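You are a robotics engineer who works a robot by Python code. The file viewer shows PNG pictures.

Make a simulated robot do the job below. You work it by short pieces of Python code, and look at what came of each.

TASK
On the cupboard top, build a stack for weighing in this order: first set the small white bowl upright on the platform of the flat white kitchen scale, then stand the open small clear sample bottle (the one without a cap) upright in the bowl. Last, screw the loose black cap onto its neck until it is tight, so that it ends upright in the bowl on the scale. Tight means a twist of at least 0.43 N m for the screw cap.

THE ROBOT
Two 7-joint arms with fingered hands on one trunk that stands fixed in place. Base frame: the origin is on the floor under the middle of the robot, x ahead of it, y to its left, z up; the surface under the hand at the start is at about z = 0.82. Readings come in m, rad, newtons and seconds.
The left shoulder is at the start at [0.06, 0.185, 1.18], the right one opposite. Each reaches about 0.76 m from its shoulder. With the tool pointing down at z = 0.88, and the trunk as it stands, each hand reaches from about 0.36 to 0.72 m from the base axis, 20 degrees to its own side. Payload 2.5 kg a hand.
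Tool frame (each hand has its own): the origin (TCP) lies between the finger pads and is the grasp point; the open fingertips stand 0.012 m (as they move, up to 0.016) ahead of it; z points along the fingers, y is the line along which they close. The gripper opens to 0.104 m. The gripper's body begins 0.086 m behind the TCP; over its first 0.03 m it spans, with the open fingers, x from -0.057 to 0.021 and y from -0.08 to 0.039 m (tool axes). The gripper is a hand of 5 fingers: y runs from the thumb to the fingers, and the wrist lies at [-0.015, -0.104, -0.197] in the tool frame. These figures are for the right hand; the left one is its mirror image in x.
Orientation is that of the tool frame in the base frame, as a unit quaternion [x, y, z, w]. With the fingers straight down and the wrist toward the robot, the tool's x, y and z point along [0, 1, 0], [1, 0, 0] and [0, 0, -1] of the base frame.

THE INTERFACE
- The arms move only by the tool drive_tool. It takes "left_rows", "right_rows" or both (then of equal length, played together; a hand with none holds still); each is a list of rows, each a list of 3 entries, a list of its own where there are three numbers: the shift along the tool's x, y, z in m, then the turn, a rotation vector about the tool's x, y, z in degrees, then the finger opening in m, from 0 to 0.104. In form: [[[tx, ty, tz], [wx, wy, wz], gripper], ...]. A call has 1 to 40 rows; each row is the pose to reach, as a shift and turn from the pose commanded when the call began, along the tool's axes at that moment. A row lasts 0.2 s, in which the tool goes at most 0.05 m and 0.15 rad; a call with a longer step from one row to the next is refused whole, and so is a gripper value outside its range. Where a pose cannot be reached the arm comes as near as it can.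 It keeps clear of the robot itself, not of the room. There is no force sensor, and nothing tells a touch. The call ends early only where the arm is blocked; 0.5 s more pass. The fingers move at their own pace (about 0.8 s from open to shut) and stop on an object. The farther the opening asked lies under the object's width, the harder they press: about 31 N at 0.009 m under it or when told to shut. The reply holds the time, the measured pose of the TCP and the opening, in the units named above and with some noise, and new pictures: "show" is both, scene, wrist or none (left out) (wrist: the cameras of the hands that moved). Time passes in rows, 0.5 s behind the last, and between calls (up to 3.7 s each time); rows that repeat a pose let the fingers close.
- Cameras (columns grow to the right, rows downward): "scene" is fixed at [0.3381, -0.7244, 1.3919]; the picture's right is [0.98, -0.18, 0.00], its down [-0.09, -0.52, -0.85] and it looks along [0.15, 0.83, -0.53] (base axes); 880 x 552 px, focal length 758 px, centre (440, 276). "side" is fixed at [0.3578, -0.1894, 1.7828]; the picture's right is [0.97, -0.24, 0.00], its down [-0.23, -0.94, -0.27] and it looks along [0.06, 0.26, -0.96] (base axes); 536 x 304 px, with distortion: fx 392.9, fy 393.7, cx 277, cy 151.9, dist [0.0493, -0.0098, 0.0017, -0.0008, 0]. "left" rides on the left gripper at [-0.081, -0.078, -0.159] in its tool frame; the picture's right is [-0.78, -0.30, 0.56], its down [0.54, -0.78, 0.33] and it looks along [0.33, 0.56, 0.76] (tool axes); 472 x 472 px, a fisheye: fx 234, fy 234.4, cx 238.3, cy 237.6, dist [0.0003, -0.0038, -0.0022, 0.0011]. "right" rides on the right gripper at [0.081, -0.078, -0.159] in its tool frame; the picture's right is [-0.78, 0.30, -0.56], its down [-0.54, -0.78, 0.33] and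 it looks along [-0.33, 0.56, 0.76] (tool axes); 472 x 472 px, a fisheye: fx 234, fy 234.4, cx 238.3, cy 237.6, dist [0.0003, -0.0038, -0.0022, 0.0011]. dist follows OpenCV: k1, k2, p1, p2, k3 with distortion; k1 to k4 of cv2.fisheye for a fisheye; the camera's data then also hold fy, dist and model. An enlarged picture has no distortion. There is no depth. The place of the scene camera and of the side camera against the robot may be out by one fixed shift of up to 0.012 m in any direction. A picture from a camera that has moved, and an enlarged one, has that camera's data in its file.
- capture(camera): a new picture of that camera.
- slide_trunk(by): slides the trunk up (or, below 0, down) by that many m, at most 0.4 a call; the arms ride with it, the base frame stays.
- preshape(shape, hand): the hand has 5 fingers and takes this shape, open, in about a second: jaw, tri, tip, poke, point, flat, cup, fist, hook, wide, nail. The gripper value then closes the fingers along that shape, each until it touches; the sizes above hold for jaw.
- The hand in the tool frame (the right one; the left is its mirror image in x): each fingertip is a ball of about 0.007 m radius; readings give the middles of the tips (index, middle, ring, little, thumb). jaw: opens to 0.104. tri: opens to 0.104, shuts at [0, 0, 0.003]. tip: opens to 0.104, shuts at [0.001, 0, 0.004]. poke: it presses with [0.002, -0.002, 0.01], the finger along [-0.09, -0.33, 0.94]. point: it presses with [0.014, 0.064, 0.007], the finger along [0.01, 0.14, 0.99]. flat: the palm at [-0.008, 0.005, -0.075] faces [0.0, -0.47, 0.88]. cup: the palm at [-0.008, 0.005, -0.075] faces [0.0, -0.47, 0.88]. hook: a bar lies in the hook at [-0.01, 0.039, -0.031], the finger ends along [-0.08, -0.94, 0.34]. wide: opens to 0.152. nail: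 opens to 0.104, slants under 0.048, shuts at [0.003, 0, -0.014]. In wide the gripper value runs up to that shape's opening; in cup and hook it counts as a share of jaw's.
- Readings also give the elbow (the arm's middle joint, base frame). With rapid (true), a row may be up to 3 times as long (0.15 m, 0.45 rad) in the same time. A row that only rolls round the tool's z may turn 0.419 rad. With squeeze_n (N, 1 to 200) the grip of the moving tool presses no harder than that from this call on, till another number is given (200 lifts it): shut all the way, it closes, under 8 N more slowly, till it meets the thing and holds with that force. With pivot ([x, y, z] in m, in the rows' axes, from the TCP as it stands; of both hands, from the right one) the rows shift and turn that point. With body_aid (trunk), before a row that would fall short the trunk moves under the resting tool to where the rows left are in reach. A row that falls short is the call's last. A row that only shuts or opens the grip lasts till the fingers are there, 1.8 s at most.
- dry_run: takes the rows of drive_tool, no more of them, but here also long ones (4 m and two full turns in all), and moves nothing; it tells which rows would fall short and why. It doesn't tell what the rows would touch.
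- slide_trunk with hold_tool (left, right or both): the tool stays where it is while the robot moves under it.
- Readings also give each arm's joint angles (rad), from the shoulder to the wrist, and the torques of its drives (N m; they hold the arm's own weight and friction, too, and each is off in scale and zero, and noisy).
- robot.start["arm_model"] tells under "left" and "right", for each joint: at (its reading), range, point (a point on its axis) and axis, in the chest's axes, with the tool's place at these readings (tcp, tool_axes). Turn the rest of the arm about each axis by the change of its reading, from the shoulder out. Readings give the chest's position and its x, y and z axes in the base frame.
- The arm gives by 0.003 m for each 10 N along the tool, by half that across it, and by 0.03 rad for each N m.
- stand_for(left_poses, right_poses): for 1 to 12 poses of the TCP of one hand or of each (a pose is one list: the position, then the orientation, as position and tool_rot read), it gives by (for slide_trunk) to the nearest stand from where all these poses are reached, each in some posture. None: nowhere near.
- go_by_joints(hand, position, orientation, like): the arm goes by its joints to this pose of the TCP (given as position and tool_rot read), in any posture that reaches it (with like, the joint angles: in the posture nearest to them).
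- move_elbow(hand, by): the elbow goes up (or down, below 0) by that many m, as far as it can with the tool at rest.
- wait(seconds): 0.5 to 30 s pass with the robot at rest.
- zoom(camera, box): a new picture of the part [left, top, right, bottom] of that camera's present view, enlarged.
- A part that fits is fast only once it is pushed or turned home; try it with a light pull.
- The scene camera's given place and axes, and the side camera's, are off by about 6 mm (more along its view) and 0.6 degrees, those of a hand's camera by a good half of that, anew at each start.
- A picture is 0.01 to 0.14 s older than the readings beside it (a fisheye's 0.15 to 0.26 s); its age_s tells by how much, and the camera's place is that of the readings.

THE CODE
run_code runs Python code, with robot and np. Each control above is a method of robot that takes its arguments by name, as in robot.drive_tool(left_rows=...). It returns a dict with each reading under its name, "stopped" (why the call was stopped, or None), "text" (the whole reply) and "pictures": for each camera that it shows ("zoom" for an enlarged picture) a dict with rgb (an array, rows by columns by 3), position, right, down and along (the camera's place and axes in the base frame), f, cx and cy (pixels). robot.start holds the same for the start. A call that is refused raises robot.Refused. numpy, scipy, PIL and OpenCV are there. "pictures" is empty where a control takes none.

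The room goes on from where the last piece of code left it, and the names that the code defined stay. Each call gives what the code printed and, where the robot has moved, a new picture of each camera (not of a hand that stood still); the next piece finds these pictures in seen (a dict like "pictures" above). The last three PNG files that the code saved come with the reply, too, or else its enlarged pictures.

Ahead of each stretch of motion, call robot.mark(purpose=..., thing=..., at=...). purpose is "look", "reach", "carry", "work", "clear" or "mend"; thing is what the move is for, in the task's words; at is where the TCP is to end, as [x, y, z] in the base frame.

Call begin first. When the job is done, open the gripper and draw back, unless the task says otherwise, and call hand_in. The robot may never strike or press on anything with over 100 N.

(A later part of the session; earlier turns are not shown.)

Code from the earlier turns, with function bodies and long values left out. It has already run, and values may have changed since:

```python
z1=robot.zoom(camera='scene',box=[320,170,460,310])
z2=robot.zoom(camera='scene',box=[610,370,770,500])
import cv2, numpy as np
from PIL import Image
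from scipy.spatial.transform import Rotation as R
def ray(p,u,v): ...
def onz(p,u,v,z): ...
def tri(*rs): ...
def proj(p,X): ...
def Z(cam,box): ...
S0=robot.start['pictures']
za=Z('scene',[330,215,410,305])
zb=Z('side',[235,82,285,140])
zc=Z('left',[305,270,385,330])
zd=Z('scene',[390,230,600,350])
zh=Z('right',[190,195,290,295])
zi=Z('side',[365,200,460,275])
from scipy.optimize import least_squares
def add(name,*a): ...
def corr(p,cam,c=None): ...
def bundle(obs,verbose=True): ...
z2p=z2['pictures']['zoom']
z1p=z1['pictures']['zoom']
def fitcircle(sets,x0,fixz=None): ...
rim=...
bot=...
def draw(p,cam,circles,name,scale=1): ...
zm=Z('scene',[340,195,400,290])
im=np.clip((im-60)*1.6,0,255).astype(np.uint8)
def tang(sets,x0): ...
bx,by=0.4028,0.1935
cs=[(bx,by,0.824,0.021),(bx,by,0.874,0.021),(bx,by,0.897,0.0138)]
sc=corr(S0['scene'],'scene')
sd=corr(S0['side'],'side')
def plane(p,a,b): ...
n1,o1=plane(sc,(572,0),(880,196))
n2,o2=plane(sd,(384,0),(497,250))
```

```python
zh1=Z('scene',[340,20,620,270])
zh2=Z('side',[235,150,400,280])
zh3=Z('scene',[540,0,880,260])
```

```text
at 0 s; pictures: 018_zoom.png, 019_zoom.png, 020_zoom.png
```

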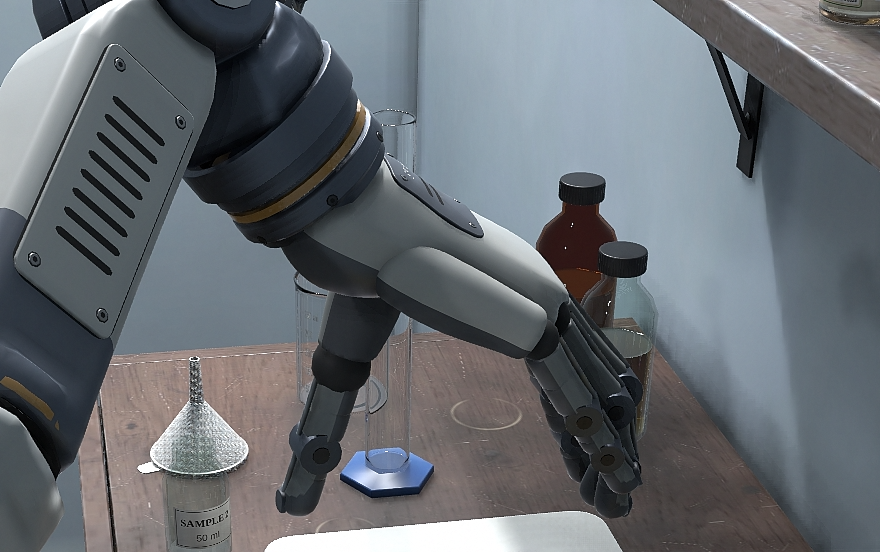

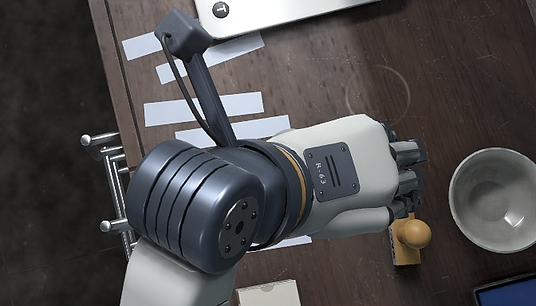

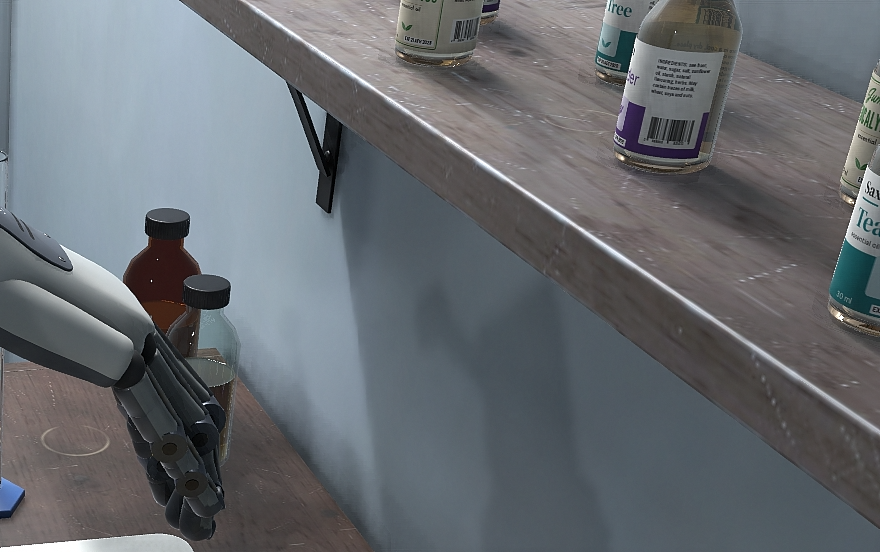

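```python
q=corr(zh3,'scene')
n1,o1=plane(q,(218,0),(880,440));n2,o2=plane(sd,(950/2.5,0),(1232/2.5,760/2.5));n3,o3=plane(q,(180,0),(880,530))
for y in(-0.3,0,0.3):
    X=np.linalg.solve(np.array([n1,n2,[0,1,0]]),[n1@o1,n2@o2,y]);Y=np.linalg.solve(np.array([n3,[1,0,0],[0,1,0]]),[n3@o3,X[0],y]);print('shelf',X,Y)
AM=robot.start['arm_model']
def fk(hand,qs,chest=np.array([0.0,0.0,1.18]),full=False):
    m=AM[hand];Rm=np.eye(3);t=np.zeros(3);pts=[];axs=[]
    for i in range(7):
        p=np.array(m['point'][i]);a=np.array(m['axis'][i]);a=a/np.linalg.norm(a)
        pts.append(Rm@p+t+chest);axs.append(Rm@a)
        Ri=R.from_rotvec(a*(qs[i]-m['at'][i])).as_matrix()
        t=Rm@(p-Ri@p)+t;Rm=Rm@Ri
    T=np.array(m['tool_axes']).T;U,_,Vt=np.linalg.svd(T);T=U@Vt
    P=Rm@np.array(m['tcp'])+t+chest
    return (P,Rm@T,np.array(pts),np.array(axs)) if full else (P,Rm@T)
def ik(hand,P,M,q0,chest=np.array([0,0,1.18]),w=0.003):
    rg=np.array(AM[hand]['range']);q0=np.clip(q0,rg[:,0]+1e-3,rg[:,1]-1e-3)
    def f(x):
        p,m=fk(hand,x,chest)
        return np.r_[(p-P)*5,R.from_matrix(m@M.T).as_rotvec(),w*(x-q0)]
    s=least_squares(f,q0,bounds=(rg[:,0],rg[:,1]))
    return s.x,np.linalg.norm(s.fun[:3])/5,np.linalg.norm(s.fun[3:6])
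def down(az):
    # tool z down, tool y (thumb->fingers) at azimuth az (deg)
    a=np.radians(az);y=np.array([np.cos(a),np.sin(a),0]);z=np.array([0,0,-1.]);return np.stack([np.cross(y,z),y,z],1)
def sideL(az,th):
    # left hand, index up, tool z heads to azimuth az, th deg below level
    a=np.radians(az);t=np.radians(th);z=np.array([np.cos(a)*np.cos(t),np.sin(a)*np.cos(t),-np.sin(t)]);y=np.array([-np.sin(a),np.cos(a),0]);return np.stack([np.cross(y,z),y,z],1)
CMD={h:[np.array(robot.start[h+'_position']),R.from_quat(robot.start[h+'_tool_rot']).as_matrix(),0.104] for h in('left','right')}
LAST=robot.start
def pose(P,M): return list(map(float,P))+list(map(float,R.from_matrix(M).as_quat()))
qR=np.array(robot.start['right_joint angles']);qL=np.array(robot.start['left_joint angles'])
for az in (0,20,40,60):
    x,e1,e2=ik('right',np.array([0.675,-0.219,0.853]),down(az),qR);print('bowl',az,np.round(x,2),round(e1,4),round(e2,3),np.round(fk('right',x,full=True)[2][[3,5]],3).tolist())
for az in (-30,0,30,60,90,120,150):
    x,e1,e2=ik('right',np.array([0.55,0.085,0.92]),down(az),qR);print('scale',az,np.round(x,2),round(e1,4),round(e2,3),np.round(fk('right',x,full=True)[2][[3,5]],3).tolist())
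for az in (-30,0,30,60,90,120):
    x,e1,e2=ik('right',np.array([0.40,0.131,0.833]),down(az),qR);print('cap',az,np.round(x,2),round(e1,4),round(e2,3),np.round(fk('right',x,full=True)[2][[3,5]],3).tolist())
for az in (-30,-50,-70,-90):
  for P_ in ([0.403,0.1935,0.866],[0.55,0.085,0.892]):
    x,e1,e2=ik('left',np.array(P_),sideL(az,30),qL);print('L',az,np.round(x,2),round(e1,4),round(e2,3),np.round(fk('left',x,full=True)[2][[3,5]],3).tolist())
```

```text
shelf [ 0.62332099 -0.3         1.20724315] [ 0.62332099 -0.3         1.18911855]
shelf [0.627648   0.         1.19993313] [0.627648   0.         1.18520198]
shelf [0.63197502 0.3        1.19262311] [0.63197502 0.3        1.1812854 ]
bowl 0 [ 1.3   0.27 -1.46  0.36 -1.78  0.7  -3.  ] 0.0002 0.001 [[0.317, -0.237, 1.112], [0.57, -0.234, 1.05]]
bowl 20 [ 1.42  0.48 -1.88  0.78 -1.57  0.5  -3.  ] 0.0182 0.143 [[0.305, -0.292, 1.136], [0.544, -0.241, 1.046]]
bowl 40 [ 1.56  0.52 -2.21  1.   -1.57  0.26 -3.  ] 0.0344 0.328 [[0.302, -0.305, 1.165], [0.52, -0.238, 1.037]]
bowl 60 [ 1.36  0.27 -2.57  0.14 -2.86 -0.95 -1.61] 0.0343 0.208 [[0.314, -0.248, 1.108], [0.558, -0.309, 1.042]]
scale -30 [ 1.28 -0.28 -1.3   0.81 -2.66  1.61 -1.61] 0.0 0.0 [[0.305, -0.091, 1.113], [0.452, 0.124, 1.117]]
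scale 0 [ 1.22 -0.04 -1.27  1.15 -2.6   1.41 -2.02] 0.0 0.0 [[0.315, -0.154, 1.093], [0.446, 0.07, 1.117]]
scale 30 [ 1.19  0.08 -1.2   1.2  -2.36  1.15 -2.61] 0.0 0.0 [[0.314, -0.189, 1.087], [0.467, 0.02, 1.117]]
scale 60 [ 1.61  0.16 -1.9   1.21 -1.57  0.61 -3.  ] 0.0111 0.115 [[0.33, -0.21, 1.185], [0.477, -0.006, 1.114]]
scale 90 [ 1.91  0.05 -2.44  1.45 -1.57  0.04 -3.  ] 0.0354 0.418 [[0.32, -0.187, 1.255], [0.44, -0.024, 1.09]]
scale 120 [ 1.61 -0.14 -2.57  0.46 -2.86 -1.22 -1.97] 0.0258 0.273 [[0.326, -0.137, 1.174], [0.562, -0.051, 1.102]]
scale 150 [ 1.6  -0.15 -2.57  0.41 -2.86 -1.41 -2.34] 0.0467 0.47 [[0.326, -0.134, 1.172], [0.564, -0.05, 1.107]]
cap -30 [ 0.93 -0.29 -1.48  1.24 -2.84  1.87 -1.24] 0.0 0.0 [[0.264, -0.088, 1.031], [0.302, 0.17, 1.03]]
cap 0 [ 0.93 -0.08 -1.5   1.53 -2.86  1.63 -1.63] 0.0 0.0 [[0.276, -0.144, 1.021], [0.296, 0.116, 1.03]]
cap 30 [ 0.92  0.1  -1.44  1.65 -2.75  1.29 -2.13] 0.0 0.0 [[0.277, -0.192, 1.019], [0.317, 0.066, 1.03]]
cap 60 [ 0.95  0.18 -1.38  1.59 -2.37  1.01 -2.81] 0.0 0.0 [[0.281, -0.215, 1.027], [0.361, 0.033, 1.03]]
cap 90 [ 1.74 -0.05 -2.39  1.54 -1.57  0.1  -3.  ] 0.0107 0.128 [[0.328, -0.157, 1.211], [0.376, 0.022, 1.027]]
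cap 120 [ 1.72 -0.2  -2.57  1.13 -2.86 -0.7  -1.99] 0.0089 0.108 [[0.322, -0.12, 1.201], [0.449, 0.027, 1.027]]
L -30 [-0.49 -0.4   0.26  2.24  0.24 -0.55  0.74] 0.0 0.0 [[-0.041, 0.084, 0.95], [0.196, 0.192, 0.952]]
L -30 [ 0.52  0.48 -1.02  1.79 -0.42 -1.26  2.57] 0.0 0.0 [[0.191, 0.295, 0.97], [0.343, 0.084, 0.978]]
L -50 [-0.46  0.03  0.31  2.17  0.75 -0.69  0.59] 0.0 0.0 [[-0.043, 0.198, 0.93], [0.208, 0.263, 0.952]]
L -50 [ 0.12  0.17 -0.26  1.81  0.01 -0.73  1.44] 0.0 0.0 [[0.112, 0.226, 0.917], [0.355, 0.155, 0.978]]
L -70 [ 0.3   1.4  -1.15  1.98  1.72  0.32  0.61] 0.0 0.0 [[0.087, 0.448, 1.12], [0.244, 0.325, 0.952]]
L -70 [ 0.27  0.44 -0.33  1.65  0.77 -0.62  0.95] 0.0 0.0 [[0.144, 0.294, 0.947], [0.391, 0.217, 0.978]]
L -90 [ 0.94  1.34 -1.73  1.7   0.4   0.44  1.9 ] 0.0 0.0 [[0.123, 0.444, 1.13], [0.299, 0.372, 0.952]]
L -90 [ 0.46  0.43 -0.29  1.33  1.41 -0.86  0.23] 0.0 0.0 [[0.187, 0.293, 0.967], [0.446, 0.263, 0.978]]
at 0 s; pictures: none, as the robot has not moved
```

```python
def rot(a,t):
    a=a/np.linalg.norm(a);K=np.array([[0,-a[2],a[1]],[a[2],0,-a[0]],[-a[1],a[0],0]]);return np.eye(3)+np.sin(t)*K+(1-np.cos(t))*K@K
_A={h:(np.array(AM[h]['point']),np.array(AM[h]['axis'])/np.linalg.norm(AM[h]['axis'],axis=1)[:,None],np.array(AM[h]['at']),np.array(AM[h]['tcp']),R.from_matrix(np.array(AM[h]['tool_axes']).T).as_matrix(),np.array(AM[h]['range'])) for h in AM}
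def fk(hand,qs,chest=np.array([0.0,0.0,1.18]),full=False):
    Pt,Ax,at,tcp,T,_=_A[hand];Rm=np.eye(3);t=np.zeros(3);pts=[];axs=[]
    for i in range(7):
        p=Pt[i];pts.append(Rm@p+t+chest);axs.append(Rm@Ax[i])
        Ri=rot(Ax[i],qs[i]-at[i]);t=Rm@(p-Ri@p)+t;Rm=Rm@Ri
    P=Rm@tcp+t+chest
    return (P,Rm@T,np.array(pts),np.array(axs)) if full else (P,Rm@T)
def ik(hand,P,M,q0,chest=np.array([0,0,1.18]),it=80,mid=0.0):
    rg=_A[hand][5];q=np.clip(np.array(q0,float),rg[:,0],rg[:,1])
    for k in range(it):
        p,m,pts,axs=fk(hand,q,chest,True)
        e=np.r_[(P-p)*4,cv2.Rodrigues(M@m.T)[0].ravel()]
        if np.linalg.norm(e)<1e-4 and (mid==0 or k>40):break
        J=np.r_[np.cross(axs,p-pts).T*4,axs.T]
        for _ in range(3):
            Ji=J.T@np.linalg.inv(J@J.T+1e-3*np.eye(6));dq=Ji@e
            if mid:
                u=(q-rg.mean(1))/(rg[:,1]-rg[:,0])*2;dq+=(np.eye(7)-Ji@J)@(-mid*u**3)*(k<it-15)
            bad=((q<=rg[:,0])&(dq<0))|((q>=rg[:,1])&(dq>0))
            if not bad.any():break
            J=J*(~bad)
        dq*=min(1,0.3/np.abs(dq).max());q=np.clip(q+dq,rg[:,0],rg[:,1])
    p,m=fk(hand,q,chest)
    return q,np.linalg.norm(P-p),np.linalg.norm(cv2.Rodrigues(M@m.T)[0])
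qRf=qR.copy();qRf[4]+=np.pi;qRf[5]*=-1;qRf[6]+=np.pi
for ch in (1.18,1.10):
  c=np.array([0,0,ch])
  for nm,P_,azs in (('bowl',[0.675,-0.219,0.853],(0,20,40,60)),('scale',[0.545,0.08,0.92],(0,30,60,90,120,140)),('cap',[0.40,0.131,0.833],(0,30,60,90))):
    for az in azs:
        x,e1,e2=ik('right',np.array(P_),down(az),qRf,c,mid=0.3);print(ch,nm,az,np.round(x,2),round(e1,4),round(e2,3),np.round(fk('right',x,c,full=True)[2][[3,5]],3).tolist())
```

```text
1.18 bowl 0 [ 1.2   0.21 -0.75  0.34  0.75 -0.8   0.04] 0.0 0.0 [[0.314, -0.228, 1.096], [0.571, -0.234, 1.05]]
1.18 bowl 20 [ 1.2   0.26 -0.81  0.33  1.13 -0.85 -0.5 ] 0.0184 0.015 [[0.312, -0.241, 1.097], [0.567, -0.26, 1.047]]
1.18 bowl 40 [ 1.16  0.33 -0.75  0.44  1.28 -0.97 -0.89] 0.0348 0.056 [[0.304, -0.26, 1.09], [0.561, -0.281, 1.051]]
1.18 bowl 60 [ 1.3   0.22 -0.79  0.07  1.45 -1.19 -1.44] 0.0744 0.049 [[0.321, -0.229, 1.123], [0.566, -0.287, 1.055]]
1.18 scale 0 [ 1.26 -0.   -1.35  1.2   0.61 -1.4   1.18] 0.0 0.0 [[0.318, -0.165, 1.101], [0.441, 0.065, 1.117]]
1.18 scale 30 [ 1.22  0.13 -1.26  1.25  0.82 -1.14  0.57] 0.0 0.0 [[0.316, -0.2, 1.093], [0.462, 0.015, 1.117]]
1.18 scale 60 [ 1.2   0.1  -1.12  1.04  1.2  -1.08 -0.26] 0.0 0.0 [[0.316, -0.194, 1.091], [0.506, -0.018, 1.117]]
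1.18 scale 90 [ 1.32 -0.18 -0.82  0.35  1.35 -1.33 -1.21] 0.0 0.0 [[0.318, -0.122, 1.128], [0.56, -0.024, 1.117]]
1.18 scale 120 [ 1.44 -0.31 -0.9   0.03  1.45 -1.57 -1.79] 0.0462 0.05 [[0.312, -0.089, 1.158], [0.56, -0.018, 1.118]]
1.18 scale 140 [ 1.45 -0.33 -1.02  0.03  1.49 -1.73 -2.05] 0.0707 0.088 [[0.31, -0.082, 1.161], [0.557, -0.008, 1.127]]
1.18 cap 0 [ 0.69 -0.13 -1.26  1.53  0.01 -1.66  1.26] 0.0 0.0 [[0.234, -0.132, 0.979], [0.296, 0.116, 1.03]]
1.18 cap 30 [ 0.82  0.08 -1.33  1.65  0.32 -1.33  0.9 ] 0.0 0.0 [[0.26, -0.187, 0.998], [0.317, 0.066, 1.03]]
1.18 cap 60 [ 0.88  0.17 -1.3   1.59  0.73 -1.06  0.27] 0.0 0.0 [[0.272, -0.211, 1.013], [0.361, 0.033, 1.03]]
1.18 cap 90 [ 0.94  0.12 -1.23  1.35  1.22 -1.07 -0.55] 0.0 0.0 [[0.282, -0.198, 1.026], [0.415, 0.027, 1.03]]
1.1 bowl 0 [ 1.27  0.34 -0.87  0.65  0.81 -1.04  0.19] 0.0 0.0 [[0.312, -0.261, 1.036], [0.571, -0.234, 1.05]]
1.1 bowl 20 [ 1.38  0.23 -0.61  0.24  0.94 -1.   -0.52] 0.0 0.0 [[0.324, -0.235, 1.065], [0.582, -0.269, 1.05]]
1.1 bowl 40 [ 1.32  0.33 -0.72  0.41  1.22 -1.14 -0.84] 0.0276 0.027 [[0.315, -0.26, 1.049], [0.575, -0.285, 1.048]]
1.1 bowl 60 [ 1.46  0.22 -0.77  0.05  1.38 -1.3  -1.36] 0.0601 0.053 [[0.326, -0.231, 1.085], [0.577, -0.295, 1.051]]
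1.1 scale 0 [ 1.51  0.02 -1.42  1.23  0.87 -1.45  1.21] 0.0 0.0 [[0.33, -0.169, 1.088], [0.441, 0.065, 1.117]]
1.1 scale 30 [ 1.44  0.14 -1.3   1.28  1.01 -1.23  0.6 ] 0.0 0.0 [[0.328, -0.204, 1.069], [0.462, 0.015, 1.117]]
1.1 scale 60 [ 1.38  0.12 -1.14  1.07  1.32 -1.19 -0.19] 0.0 0.0 [[0.327, -0.198, 1.058], [0.506, -0.018, 1.117]]
1.1 scale 90 [ 1.46 -0.14 -0.88  0.46  1.45 -1.44 -1.07] 0.0 0.0 [[0.325, -0.132, 1.082], [0.56, -0.024, 1.117]]
1.1 scale 120 [ 1.46 -0.16 -0.86  0.43  1.48 -1.67 -1.51] 0.0368 0.077 [[0.324, -0.127, 1.083], [0.56, -0.021, 1.117]]
1.1 scale 140 [ 1.6  -0.32 -0.97  0.03  1.52 -1.84 -1.98] 0.0665 0.095 [[0.311, -0.084, 1.119], [0.561, -0.011, 1.121]]
1.1 cap 0 [ 1.3  -0.08 -1.58  1.65  0.66 -1.69  1.68] 0.0 0.0 [[0.318, -0.144, 1.028], [0.296, 0.116, 1.03]]
1.1 cap 30 [ 1.21  0.11 -1.48  1.77  0.65 -1.4   1.12] 0.0 0.0 [[0.314, -0.194, 1.006], [0.317, 0.066, 1.03]]
1.1 cap 60 [ 1.16  0.2  -1.37  1.71  0.93 -1.13  0.43] 0.0 0.0 [[0.308, -0.22, 0.996], [0.361, 0.033, 1.03]]
1.1 cap 90 [ 1.14  0.16 -1.26  1.48  1.35 -1.14 -0.39] 0.0 0.0 [[0.308, -0.208, 0.993], [0.415, 0.027, 1.03]]
at 0 s; pictures: none, as the robot has not moved
```

```python
from scipy.spatial.transform import Slerp
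from scipy.ndimage import gaussian_filter1d
def path(hand,wps,v=0.04,w=0.12,n=None,smooth=0.06,start=None,ramp=0.25):
    # wps: list of (P,M,grip); returns list of absolute poses with rounded corners and eased ends
    W=[tuple(CMD[hand] if start is None else start)]+[(np.array(p,float),m,g) for p,m,g in wps]
    L=[0]
    for a,b in zip(W,W[1:]):
        L.append(L[-1]+max(np.linalg.norm(b[0]-a[0])/v,R.from_matrix(b[1]@a[1].T).magnitude()/w,1e-3))
    L=np.array(L);s=np.linspace(0,L[-1],401)
    Pp=np.stack([np.interp(s,L,[x[0][i] for x in W]) for i in range(3)],1)
    G=np.interp(s,L,[x[2] for x in W])
    Q=Slerp(L,R.from_matrix([x[1] for x in W]))(np.clip(s,0,L[-1])).as_quat()
    for i in range(1,len(Q)):
        if Q[i]@Q[i-1]<0:Q[i]*=-1
    def sm(A):
        if not smooth or len(W)<3:return A
        E=np.r_[2*A[0]-A[:0:-1],A,2*A[-1]-A[-2::-1]];return gaussian_filter1d(E,smooth*400,axis=0)[400:801]
    Pp=sm(Pp);Q=sm(Q)
    if n is None:n=max(2,int(np.ceil(L[-1]/(1-ramp))))
    tt=np.linspace(0,1,2001);vel=np.minimum(1,np.minimum(tt,1-tt)/ramp+0.08);cum=np.r_[0,np.cumsum((vel[1:]+vel[:-1])/2)];cum/=cum[-1]
    u=np.interp(np.arange(1,n+1)/n,tt,cum)*400
    out=[]
    for x in u:
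        f=lambda A:np.array([np.interp(x,np.arange(401),A[:,i]) for i in range(A.shape[1])])
        out.append((f(Pp),R.from_quat(f(Q)).as_matrix(),float(np.interp(x,np.arange(401),G))))
    out[-1]=W[-1]
    return out
def rows(hand,poses):
    P0,M0,_=CMD[hand]
    return [[(M0.T@(p-P0)).tolist(),np.degrees(R.from_matrix(M0.T@m).as_rotvec()).tolist(),float(g)] for p,m,g in poses]
def meas(hand,r=None):
    r=r or LAST;return np.array(r[hand+'_position']),R.from_quat(r[hand+'_tool_rot']).as_matrix()
def report(r,hands):
    print('t',r['time'],'stopped',r['stopped'])
    for h in hands:
        p,m=meas(h,r)
        print(h,'pos',p,'err mm',np.round((p-CMD[h][0])*1000,1),'rot err deg',np.round(np.degrees(R.from_matrix(m@CMD[h][1].T).as_rotvec()),2),'grip',r[h+'_gripper_width'])
        print('  q',r[h+'_joint angles'],'tau',r[h+'_joint torques'],'elbow',r[h+'_elbow'])
    print('  chest',r['chest position'])
def drive(left=None,right=None,**kw):
    global LAST
    a={}
    if left is not None:a['left_rows']=rows('left',left)
    if right is not None:a['right_rows']=rows('right',right)
    r=robot.drive_tool(**a,**kw);LAST=r
    hs=[]
    for h,ps in(('left',left),('right',right)):
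        if ps is not None: CMD[h]=list(ps[-1]);hs.append(h)
    report(r,hs)
    if r['stopped']:print(r['text'])
    return r
def dry(left=None,right=None):
    a={}
    if left is not None:a['left_rows']=rows('left',left)
    if right is not None:a['right_rows']=rows('right',right)
    r=robot.dry_run(**a);print(r['text']);return r
BOWL=np.array([0.675,-0.219]);Mb=down(-15)
Gb=np.r_[BOWL,0.854]+Mb[:,0]*0.004
pre=Gb+[0,0,0.06]
p1=path('right',[(pre+[-0.05,0.015,0.02],Mb,0.104),(pre,Mb,0.104)])
print(len(p1))
p2=[(Gb,Mb,0.104),(Gb+[0,0,0.05],Mb,0.104),(np.array([0.63,-0.1,0.91]),down(-5),0.104),(np.array([0.545,0.085,0.90]),down(10),0.104),(np.array([0.545,0.085,0.872]),down(10),0.104)]
r=dry(right=p1+p2);print(r.keys())
```

```text
9
every row is in reach
right fingertips at the last pose, as now bent (base frame): [[0.6, 0.101, 0.869], [0.604, 0.085, 0.868], [0.607, 0.068, 0.872], [0.608, 0.053, 0.891], [0.486, 0.075, 0.87]]
dict_keys(['stopped', 'text', 'every row is in reach', 'right fingertips at the last pose, as now bent (base frame)', 'pictures'])
at 0 s; pictures: scene, side
```

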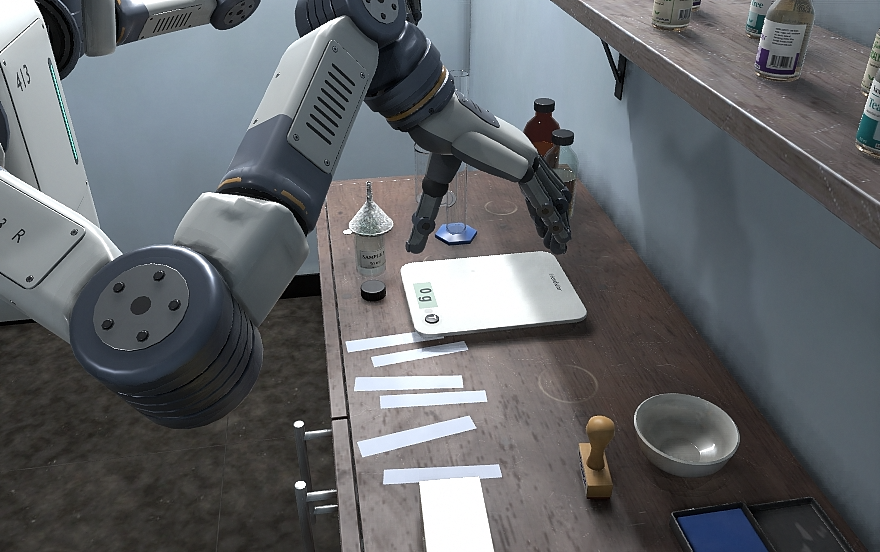

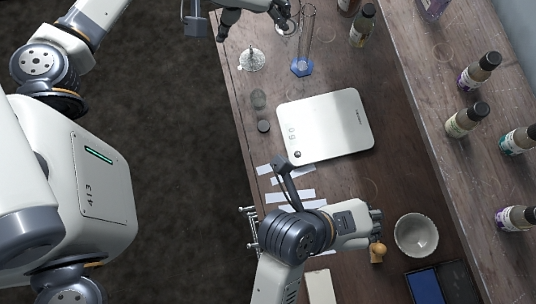

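```python
robot.mark(purpose='reach',thing='small white bowl',at=Gb.tolist())
LAST=robot.preshape(shape='wide',hand='right');print(LAST['right_gripper_width'],LAST['right_fingertips'])
CMD['right'][2]=min(0.152,LAST['right_gripper_width'])
p1=path('right',[(pre+[-0.05,0.015,0.025],Mb,0.122),(pre,Mb,0.118)])
r=drive(right=p1);print(r['right_fingertips'])
```

```text
0.15 [[0.0058, 0.0818, -0.013], [-0.0111, 0.0824, -0.0122], [-0.028, 0.0822, -0.0163], [-0.0447, 0.0744, -0.0337], [-0.0003, -0.083, -0.0142]]
t 3.2 stopped None
right pos [ 0.6757 -0.215   0.9143] err mm [-0.3  0.1  0.3] rot err deg [0.02 0.16 0.21] grip 0.1184
  q [1.293, 0.309, -1.079, 0.632, -2.4, 1.033, -2.534] tau [16.46, 0.71, 3.11, 2.65, -0.3, -0.8, -0.01] elbow [0.3146, -0.2472, 1.116]
  chest [0.0012, 0.0009, 1.1801]
[[0.0057, 0.0641, -0.0009], [-0.011, 0.0655, 0.0], [-0.0275, 0.067, -0.0039], [-0.0433, 0.0643, -0.024], [0.0001, -0.0658, -0.0019]]
at 3 s; pictures: scene, right, side
```

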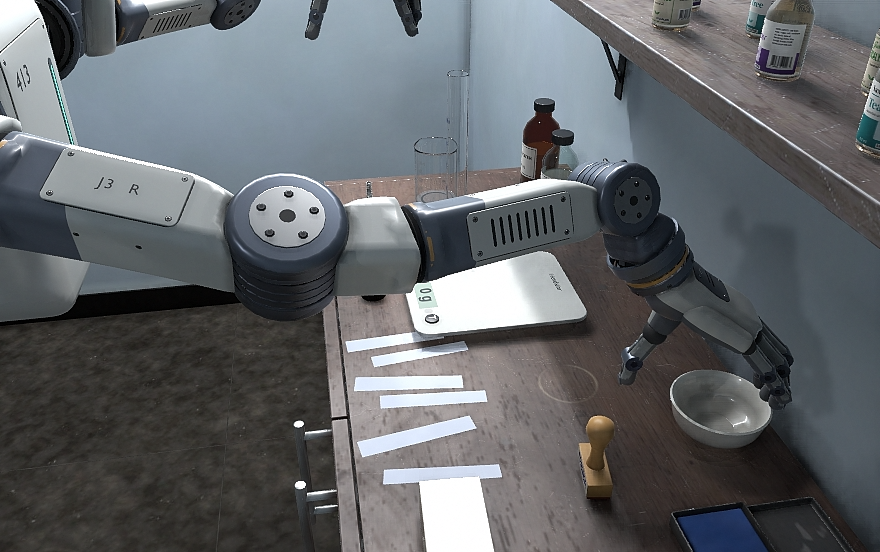

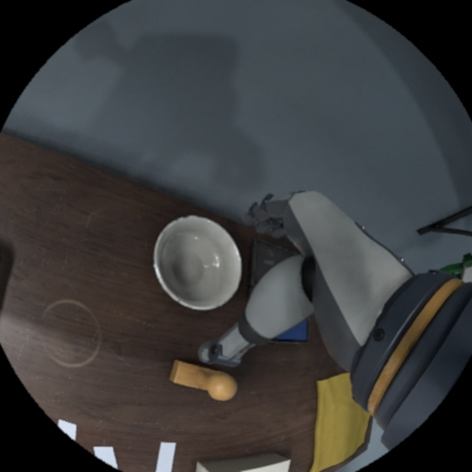

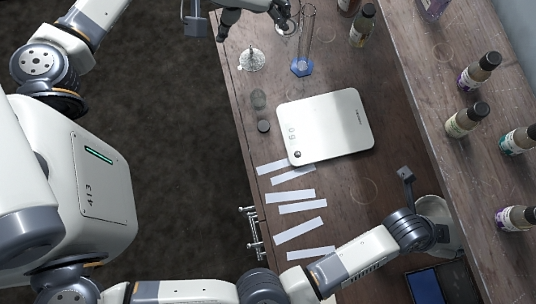

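```python
print(np.round([p for p,m,g in p1],3))
zs=Z('scene',[610,335,810,475]);zr=Z('right',[140,200,260,320]);zsd=Z('side',[380,170,480,260])
```

```text
[[ 0.488 -0.157  1.051]
 [ 0.508 -0.164  1.035]
 [ 0.535 -0.172  1.013]
 [ 0.561 -0.18   0.991]
 [ 0.588 -0.188  0.97 ]
 [ 0.615 -0.197  0.948]
 [ 0.644 -0.206  0.93 ]
 [ 0.667 -0.212  0.919]
 [ 0.676 -0.215  0.914]]
at 3 s; pictures: 026_zoom.png, 027_zoom.png, 028_zoom.png
```

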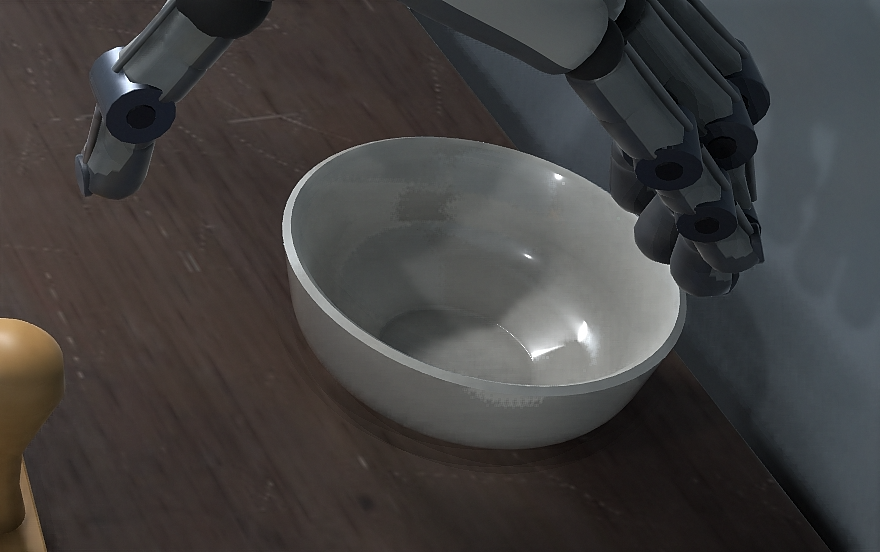

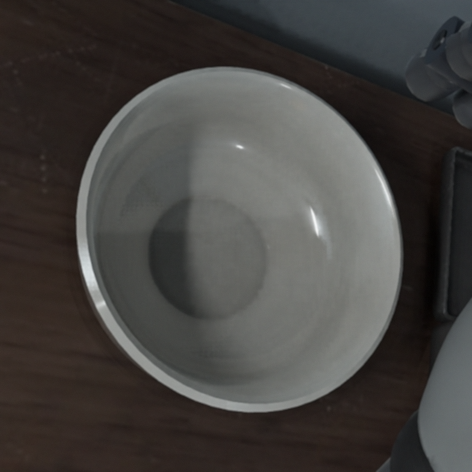

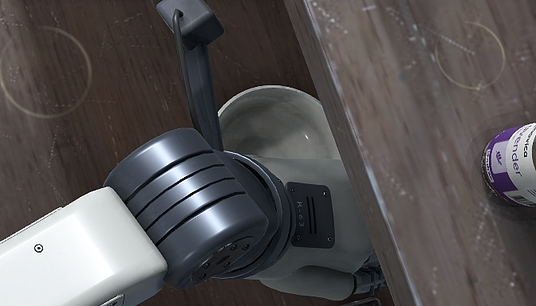

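```python
rim=[('scene',zs,[(282,232),(300,181),(350,147),(425,136),(500,146),(580,177),(685,310),(660,362),(600,390),(530,396),(450,384),(370,349),(310,294)]),
('right',zr,[(76,225),(100,135),(150,89),(225,67),(300,87),(370,155),(403,255),(385,330),(330,393),(255,412),(180,394),(110,330)]),
('side',zsd,[(218,118),(240,93),(270,85),(305,93)])]
print('rim',fitcircle(rim,[0.7,-0.2,0.86,0.05]))
print('rim scene',fitcircle(rim[:1],[0.7,-0.2,0.86,0.05],fixz=0.863))
print('rim right',fitcircle(rim[1:2],[0.7,-0.2,0.86,0.05],fixz=0.863))
print('bottom',fitcircle([('scene',zs,[(378,338),(400,315),(440,309),(495,322),(525,345),(533,365)]),('right',zr,[(148,250),(200,196),(268,262),(215,320)])],[0.7,-0.2,0.83,0.02]))
q=corr(zs,'scene');print('wall',onz(q,410,10,0.82),onz(q,820,548,0.82));q=corr(zr,'right');print(onz(q,170,0,0.82),onz(q,470,112,0.82))
```

```text
rim (array([ 0.7097, -0.1981,  0.8741,  0.0498]), np.float64(0.00737))
rim scene (array([ 0.7266, -0.1895,  1.9883,  0.05  ]), np.float64(0.00031))
rim right (array([ 0.7032, -0.2033,  0.86  ,  0.0503]), np.float64(0.00032))
bottom (array([ 0.7125, -0.2053,  0.8411,  0.0233]), np.float64(0.0056))
wall [ 0.79177952 -0.03356317  0.82      ] [ 0.7907165  -0.26028075  0.82      ]
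[ 0.7946707  -0.17374925  0.82      ] [ 0.79978313 -0.31058663  0.82      ]
at 3 s; pictures: none, as the robot has not moved
```

```python
print(zs['age_s'],zr['age_s'],zsd['age_s'])
LAST=robot.wait(seconds=1.0);report(LAST,['right'])
zs=Z('scene',[610,325,820,475]);zr=Z('right',[130,180,260,310])
```

```text
0.078 0.185 0.082
t 4.2 stopped None
right pos [ 0.6756 -0.2152  0.9139] err mm [-0.4 -0.1 -0.1] rot err deg [-0.07  0.09  0.05] grip 0.1185
  q [1.292, 0.311, -1.08, 0.635, -2.402, 1.033, -2.531] tau [17.3, 0.19, 3.7, 2.35, -0.23, -0.78, -0.04] elbow [0.3166, -0.2521, 1.1176]
  chest [0.0012, 0.0009, 1.1801]
at 4 s; pictures: scene, side, 030_zoom.png, 031_zoom.png
```

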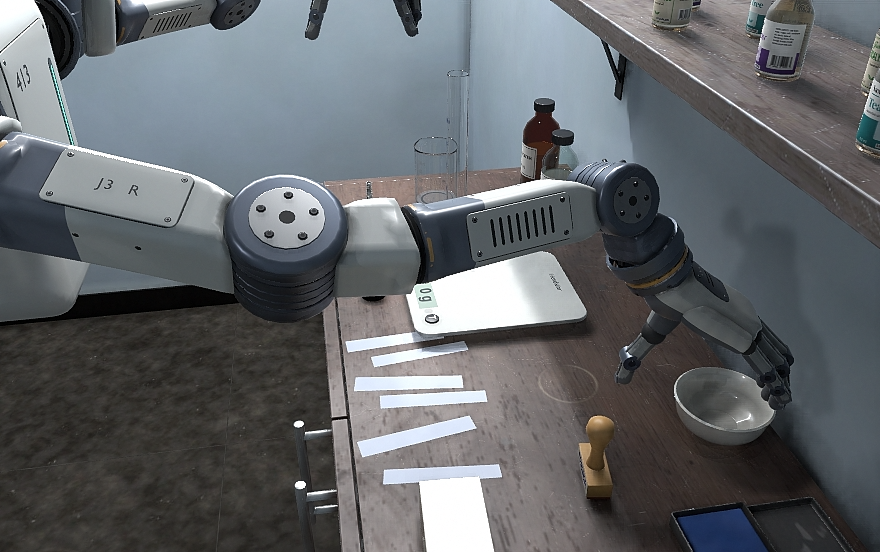

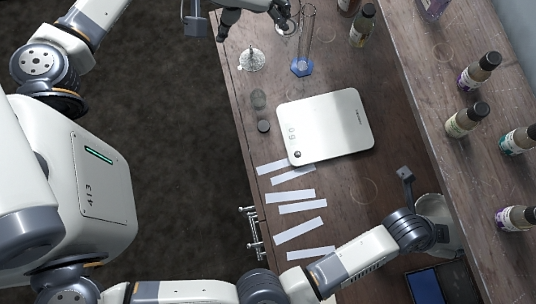

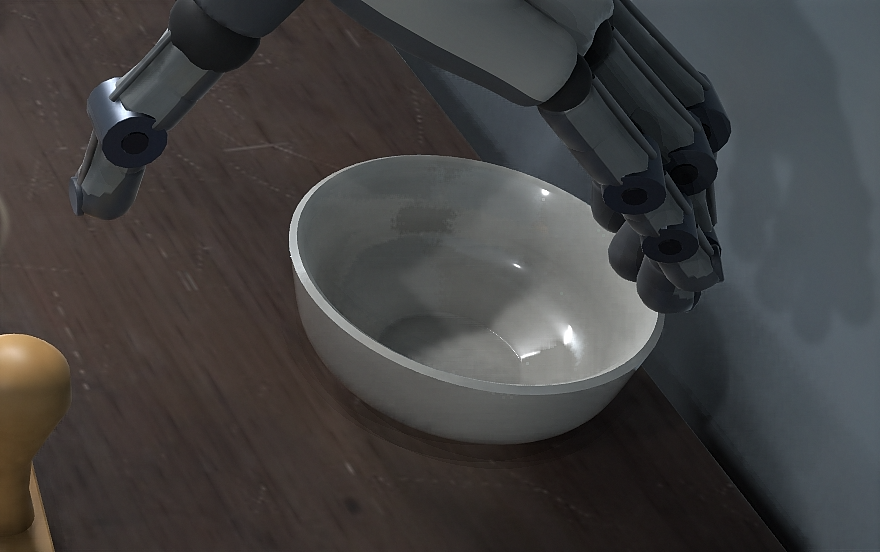

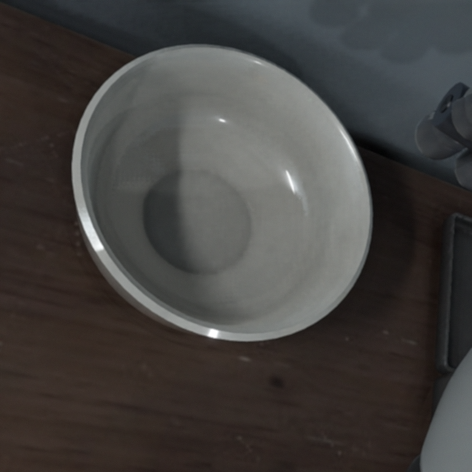

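```python
rim=[('scene',zs,[(289,240),(305,198),(350,166),(420,154),(490,163),(570,196),(664,320),(640,364),(590,387),(530,394),(450,383),(370,345),(315,296)]),
('right',zr,[(72,170),(88,107),(130,61),(195,44),(260,59),(325,104),(372,210),(360,270),(315,323),(240,341),(170,320),(100,255)])]
print('rim',fitcircle(rim,[0.7,-0.2,0.86,0.05]))
print('rim scene',fitcircle(rim[:1],[0.7,-0.2,0.86,0.05],fixz=0.863))
print('rim right',fitcircle(rim[1:2],[0.7,-0.2,0.86,0.05],fixz=0.863))
print('bottom',fitcircle([('scene',zs,[(378,340),(400,318),(435,314),(490,330),(510,346),(521,360)]),('right',zr,[(143,212),(190,168),(251,228),(205,274)])],[0.7,-0.2,0.83,0.02]))
qR=np.array(LAST['right_joint angles'])
for ch in (1.18,1.12,1.06):
  c=np.array([0,0,ch])
  for az in (0,-15,-30,-45,-60,-75,-90):
    x,e1,e2=ik('right',np.array([0.733,-0.181,0.853]),down(az),qR,c,mid=0.3);print(ch,az,np.round(x,2),round(e1,4),round(e2,3),np.round(fk('right',x,c,full=True)[2][[3,5]],3).tolist())
```

```text
rim (array([ 0.7327, -0.1858,  0.863 ,  0.0498]), np.float64(0.00049))
rim scene (array([ 0.733 , -0.1859,  0.8259,  0.0497]), np.float64(0.00046))
rim right (array([ 0.7324, -0.1857,  0.8902,  0.05  ]), np.float64(0.00033))
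bottom (array([ 0.733 , -0.1857,  0.8278,  0.02  ]), np.float64(0.00034))
1.18 0 [ 1.27  0.04 -1.59  0.04 -1.54  0.67 -3.  ] 0.0762 0.16 [[0.318, -0.176, 1.099], [0.566, -0.197, 1.021]]
1.18 -15 [ 1.28  0.   -1.75  0.04 -1.69  0.7  -2.66] 0.0729 0.038 [[0.318, -0.166, 1.099], [0.568, -0.178, 1.026]]
1.18 -30 [ 1.29 -0.04 -1.78  0.04 -1.89  0.81 -2.26] 0.0729 0.021 [[0.317, -0.154, 1.102], [0.569, -0.154, 1.032]]
1.18 -45 [ 1.3  -0.08 -1.74  0.04 -2.08  0.96 -1.94] 0.0795 0.025 [[0.317, -0.143, 1.106], [0.569, -0.133, 1.04]]
1.18 -60 [ 1.32 -0.11 -1.67  0.04 -2.22  1.12 -1.7 ] 0.0924 0.055 [[0.317, -0.135, 1.112], [0.57, -0.116, 1.049]]
1.18 -75 [ 1.34 -0.13 -1.61  0.04 -2.32  1.28 -1.49] 0.1101 0.094 [[0.318, -0.129, 1.119], [0.571, -0.105, 1.059]]
1.18 -90 [ 1.36 -0.11 -1.57  0.09 -2.34  1.42 -1.27] 0.1242 0.139 [[0.32, -0.135, 1.124], [0.573, -0.102, 1.07]]
1.12 0 [ 1.39  0.04 -1.55  0.04 -1.58  0.77 -3.  ] 0.0552 0.147 [[0.326, -0.175, 1.073], [0.582, -0.195, 1.027]]
1.12 -15 [ 1.4  -0.   -1.68  0.04 -1.72  0.81 -2.71] 0.0538 0.02 [[0.326, -0.164, 1.072], [0.583, -0.173, 1.03]]
1.12 -30 [ 1.41 -0.05 -1.73  0.04 -1.89  0.91 -2.33] 0.0572 0.012 [[0.325, -0.152, 1.073], [0.582, -0.15, 1.033]]
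1.12 -45 [ 1.42 -0.09 -1.71  0.04 -2.06  1.05 -2.02] 0.0667 0.023 [[0.324, -0.142, 1.076], [0.581, -0.129, 1.037]]
1.12 -60 [ 1.43 -0.12 -1.66  0.04 -2.19  1.2  -1.77] 0.0814 0.053 [[0.323, -0.133, 1.08], [0.58, -0.113, 1.044]]
1.12 -75 [ 1.44 -0.13 -1.61  0.06 -2.28  1.36 -1.54] 0.0985 0.091 [[0.323, -0.132, 1.085], [0.58, -0.104, 1.052]]
1.12 -90 [ 1.46 -0.1  -1.6   0.12 -2.25  1.47 -1.31] 0.1085 0.149 [[0.325, -0.138, 1.089], [0.581, -0.101, 1.06]]
1.06 0 [ 1.51  0.04 -1.53  0.04 -1.61  0.88 -3.  ] 0.0452 0.141 [[0.33, -0.175, 1.045], [0.59, -0.195, 1.029]]
1.06 -15 [ 1.52 -0.01 -1.63  0.04 -1.74  0.92 -2.74] 0.0448 0.01 [[0.329, -0.163, 1.045], [0.59, -0.171, 1.032]]
1.06 -30 [ 1.52 -0.05 -1.68  0.04 -1.89  1.01 -2.39] 0.0496 0.009 [[0.328, -0.151, 1.045], [0.589, -0.148, 1.033]]
1.06 -45 [ 1.53 -0.09 -1.68  0.04 -2.04  1.14 -2.09] 0.0604 0.026 [[0.327, -0.141, 1.046], [0.587, -0.127, 1.035]]
1.06 -60 [ 1.53 -0.12 -1.64  0.04 -2.17  1.29 -1.83] 0.076 0.056 [[0.325, -0.133, 1.049], [0.585, -0.112, 1.04]]
1.06 -75 [ 1.55 -0.11 -1.62  0.09 -2.23  1.43 -1.58] 0.0899 0.097 [[0.326, -0.136, 1.052], [0.585, -0.103, 1.046]]
1.06 -90 [ 1.56 -0.15 -1.55  0.03 -2.33  1.58 -1.41] 0.1171 0.137 [[0.324, -0.126, 1.058], [0.584, -0.099, 1.055]]
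at 4 s; pictures: none, as the robot has not moved
```

```python
def sideR(h,th):
    # right hand, index up, tool z heads to azimuth h, th deg below level
    a=np.radians(h);t=np.radians(th);z=np.array([np.cos(a)*np.cos(t),np.sin(a)*np.cos(t),-np.sin(t)]);y=np.array([np.sin(a),-np.cos(a),0]);return np.stack([np.cross(y,z),y,z],1)
BOWL=np.array([0.7327,-0.1858])
for ch in (1.18,1.12,1.08):
  c=np.array([0,0,ch])
  for th in (60,55,50,45):
   for h in (25,35):
    x,e1,e2=ik('right',np.r_[BOWL,0.853],sideR(h,th),qR,c,mid=0.3);print(ch,th,h,np.round(x,2),round(e1,4),round(e2,3),np.round(fk('right',x,c,full=True)[2][[3,5]],3).tolist())
for th in (55,50):
  for h in (40,60,80):
    c=np.array([0,0,1.10]);x,e1,e2=ik('right',np.array([0.545,0.085,0.871]),sideR(h,th),qR,c,mid=0.3);print('scale',th,h,np.round(x,2),round(e1,4),round(e2,3),np.round(fk('right',x,c,full=True)[2][[3,5]],3).tolist())
for th in (60,55,50):
    print(th,robot.stand_for(right_poses=[pose(np.r_[BOWL,0.853],sideR(33,th)),pose([0.545,0.085,0.871],sideR(60,th))])['text'])
```

```text
1.18 60 25 [ 1.25 -0.05 -1.99  0.03 -1.93  0.7  -1.27] 0.031 0.015 [[0.312, -0.152, 1.087], [0.561, -0.148, 1.009]]
1.18 60 35 [ 1.35  0.14 -2.14  0.41 -1.91  0.59 -1.2 ] 0.0243 0.01 [[0.321, -0.207, 1.111], [0.559, -0.171, 1.01]]
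1.18 55 25 [ 1.31  0.08 -2.13  0.33 -2.04  0.67 -0.93] 0.0229 0.013 [[0.319, -0.189, 1.1], [0.557, -0.152, 1.0]]
1.18 55 35 [ 1.23 -0.   -2.02  0.03 -1.74  0.47 -1.49] 0.0136 0.01 [[0.312, -0.167, 1.083], [0.56, -0.177, 1.001]]
1.18 50 25 [ 1.22 -0.05 -2.05  0.03 -2.    0.53 -1.05] 0.009 0.003 [[0.309, -0.155, 1.078], [0.555, -0.152, 0.992]]
1.18 50 35 [ 1.23  0.06 -1.81  0.15 -2.1   0.41 -1.29] 0.0012 0.001 [[0.314, -0.182, 1.086], [0.558, -0.18, 0.995]]
1.18 45 25 [ 1.22  0.01 -1.94  0.15 -2.3   0.49 -0.8 ] 0.0002 0.0 [[0.311, -0.17, 1.079], [0.552, -0.155, 0.982]]
1.18 45 35 [ 1.24  0.18 -1.85  0.37 -2.4   0.39 -0.89] 0.0 0.0 [[0.312, -0.213, 1.086], [0.55, -0.186, 0.982]]
1.12 60 25 [ 1.42  0.07 -1.94  0.33 -2.03  0.85 -1.19] 0.0129 0.004 [[0.327, -0.186, 1.073], [0.576, -0.142, 1.012]]
1.12 60 35 [ 1.39  0.03 -1.74  0.15 -1.98  0.7  -1.58] 0.0003 0.001 [[0.325, -0.174, 1.067], [0.581, -0.164, 1.016]]
1.12 55 25 [ 1.4   0.09 -1.85  0.35 -2.16  0.78 -1.11] 0.0 0.0 [[0.326, -0.189, 1.069], [0.575, -0.144, 1.006]]
1.12 55 35 [ 1.41  0.22 -1.8   0.51 -2.16  0.68 -1.24] 0.0 0.0 [[0.323, -0.225, 1.072], [0.57, -0.172, 1.006]]
1.12 50 25 [ 1.41  0.2  -1.88  0.57 -2.31  0.77 -0.86] 0.0 0.0 [[0.324, -0.22, 1.071], [0.563, -0.15, 0.994]]
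1.12 50 35 [ 1.39  0.3  -1.79  0.65 -2.31  0.64 -1.05] 0.0 0.0 [[0.319, -0.246, 1.069], [0.56, -0.18, 0.994]]
1.12 45 25 [ 1.4   0.26 -1.88  0.69 -2.46  0.75 -0.66] 0.0 0.0 [[0.321, -0.237, 1.069], [0.553, -0.155, 0.982]]
1.12 45 35 [ 1.36  0.36 -1.75  0.74 -2.48  0.6  -0.88] 0.0 0.0 [[0.313, -0.261, 1.062], [0.55, -0.186, 0.982]]
1.08 60 25 [ 1.47 -0.02 -1.79  0.15 -2.03  0.88 -1.38] 0.0012 0.003 [[0.328, -0.161, 1.047], [0.586, -0.139, 1.016]]
1.08 60 35 [ 1.49  0.18 -1.77  0.45 -2.04  0.82 -1.44] 0.0 0.0 [[0.328, -0.213, 1.055], [0.581, -0.164, 1.016]]
1.08 55 25 [ 1.5   0.17 -1.84  0.53 -2.17  0.89 -1.08] 0.0 0.0 [[0.328, -0.213, 1.055], [0.575, -0.144, 1.006]]
1.08 55 35 [ 1.49  0.28 -1.78  0.64 -2.16  0.78 -1.24] 0.0 0.0 [[0.324, -0.242, 1.055], [0.57, -0.172, 1.006]]
1.08 50 25 [ 1.5   0.26 -1.85  0.7  -2.29  0.86 -0.89] 0.0 0.0 [[0.325, -0.236, 1.054], [0.563, -0.15, 0.994]]
1.08 50 35 [ 1.47  0.36 -1.76  0.76 -2.28  0.73 -1.08] 0.0 0.0 [[0.318, -0.261, 1.05], [0.56, -0.18, 0.994]]
1.08 45 25 [ 1.48  0.32 -1.85  0.81 -2.43  0.83 -0.71] 0.0 0.0 [[0.321, -0.252, 1.051], [0.553, -0.155, 0.982]]
1.08 45 35 [ 1.43  0.41 -1.72  0.85 -2.43  0.69 -0.94] 0.0 0.0 [[0.312, -0.276, 1.042], [0.55, -0.186, 0.982]]
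scale 55 40 [ 1.68 -0.06 -1.99  1.43 -2.27  1.37 -0.35] 0.0 0.0 [[0.328, -0.151, 1.122], [0.382, 0.084, 1.024]]
scale 55 60 [ 1.58  0.18 -1.85  1.58 -2.47  1.16 -0.68] 0.0 0.0 [[0.329, -0.214, 1.096], [0.392, 0.029, 1.024]]
scale 55 80 [ 1.4   0.35 -1.62  1.57 -2.45  0.91 -1.23] 0.0 0.0 [[0.317, -0.258, 1.054], [0.42, -0.02, 1.024]]
scale 50 40 [ 1.67 -0.03 -2.01  1.49 -2.36  1.36 -0.24] 0.0 0.0 [[0.329, -0.158, 1.118], [0.372, 0.076, 1.012]]
scale 50 60 [ 1.52  0.23 -1.83  1.63 -2.6   1.14 -0.61] 0.0 0.0 [[0.327, -0.227, 1.082], [0.385, 0.017, 1.012]]
scale 50 80 [ 1.3   0.39 -1.52  1.6  -2.53  0.87 -1.23] 0.0 0.0 [[0.308, -0.269, 1.031], [0.418, -0.033, 1.012]]
60 by: None
55 by: None
50 by: -0.2
at 4 s; pictures: scene, side
```

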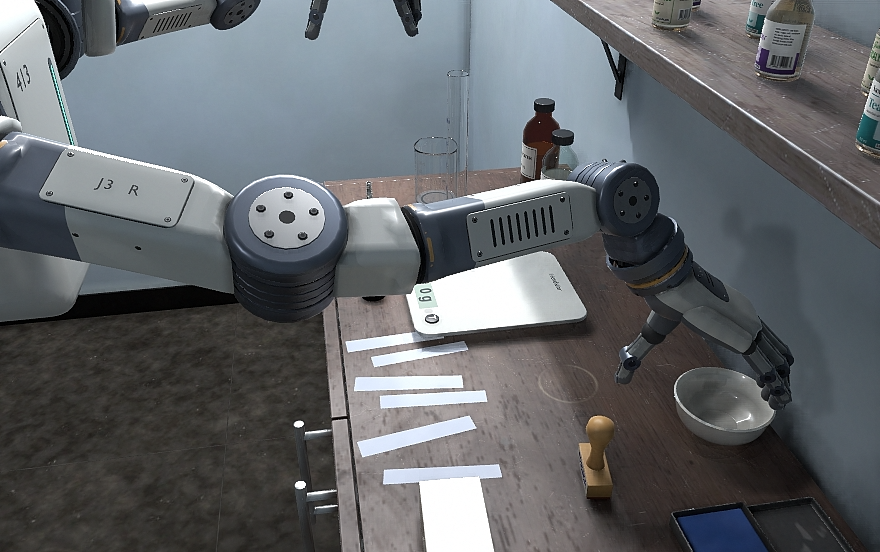

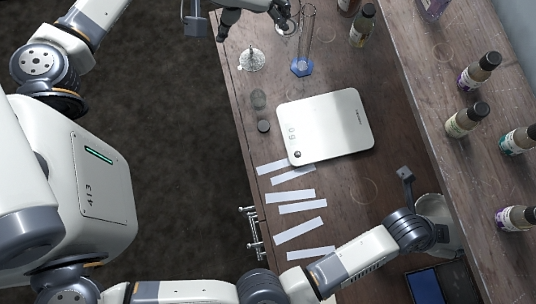

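```python
Mb=sideR(35,55);Gb=np.r_[BOWL,0.856]
robot.mark(purpose='reach',thing='small white bowl',at=Gb.tolist())
LAST=robot.slide_trunk(by=-0.09,hold_tool='right')
CMD['left'][0]=CMD['left'][0]+[0,0,-0.09]
report(LAST,['left','right'])
pre=Gb+[0,0,0.045]
p1=path('right',[(pre,Mb,0.116)])
dry(right=p1+[(Gb,Mb,0.116),(Gb+[-0.01,0.005,0.045],Mb,0.1),(np.array([0.64,-0.05,0.91]),sideR(48,55),0.1),(np.array([0.545,0.085,0.90]),sideR(60,55),0.1),(np.array([0.545,0.085,0.874]),sideR(60,55),0.1)])
robot.mark(purpose='reach',thing='open small clear sample bottle',at=[0.403,0.1935,0.866])
LAST=robot.preshape(shape='tip',hand='left');print(LAST['left_gripper_width'],LAST['left_fingertips'])
zt1=Z('scene',[270,0,470,125]);zt2=robot.capture(camera='left')['pictures']['left'];Image.fromarray(cv2.resize(zt2['rgb'],None,fx=2,fy=2,interpolation=cv2.INTER_CUBIC)).save('a.png');Image.fromarray(zt1['rgb']).save('b.png')
```

```text
t 6.3 stopped None
left pos [0.4105 0.2028 1.0612] err mm [ 1.   1.3 -0.5] rot err deg [0. 0. 0.] grip 0.1036
  q [1.379, 0.906, -0.604, 2.107, 1.253, -2.004, 0.888] tau [10.44, 0.07, 3.53, -0.33, -0.6, 0.38, 0.05] elbow [0.2354, 0.3927, 1.0738]
right pos [ 0.6756 -0.2147  0.9141] err mm [-0.4  0.4  0.1] rot err deg [-0.07  0.09  0.05] grip 0.1185
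  q [1.433, 0.328, -1.025, 0.698, -2.384, 1.223, -2.574] tau [16.9, -0.13, 3.76, 2.41, -0.24, -0.87, -0.05] elbow [0.3185, -0.2558, 1.0686]
  chest [0.0016, 0.0006, 1.093]
every row is in reach
right fingertips at the last pose, as now bent (base frame): [[0.603, 0.057, 0.878], [0.597, 0.045, 0.867], [0.591, 0.032, 0.861], [0.576, 0.012, 0.869], [0.487, 0.118, 0.875]]
0.1031 [[-0.0008, 0.0582, 0.0031], [0.0094, -0.0038, -0.0458], [0.0252, -0.007, -0.0495], [0.0375, -0.01, -0.0561], [0.0, -0.0583, 0.0021]]
at 7 s; pictures: scene, left, side, a.png, b.png
```

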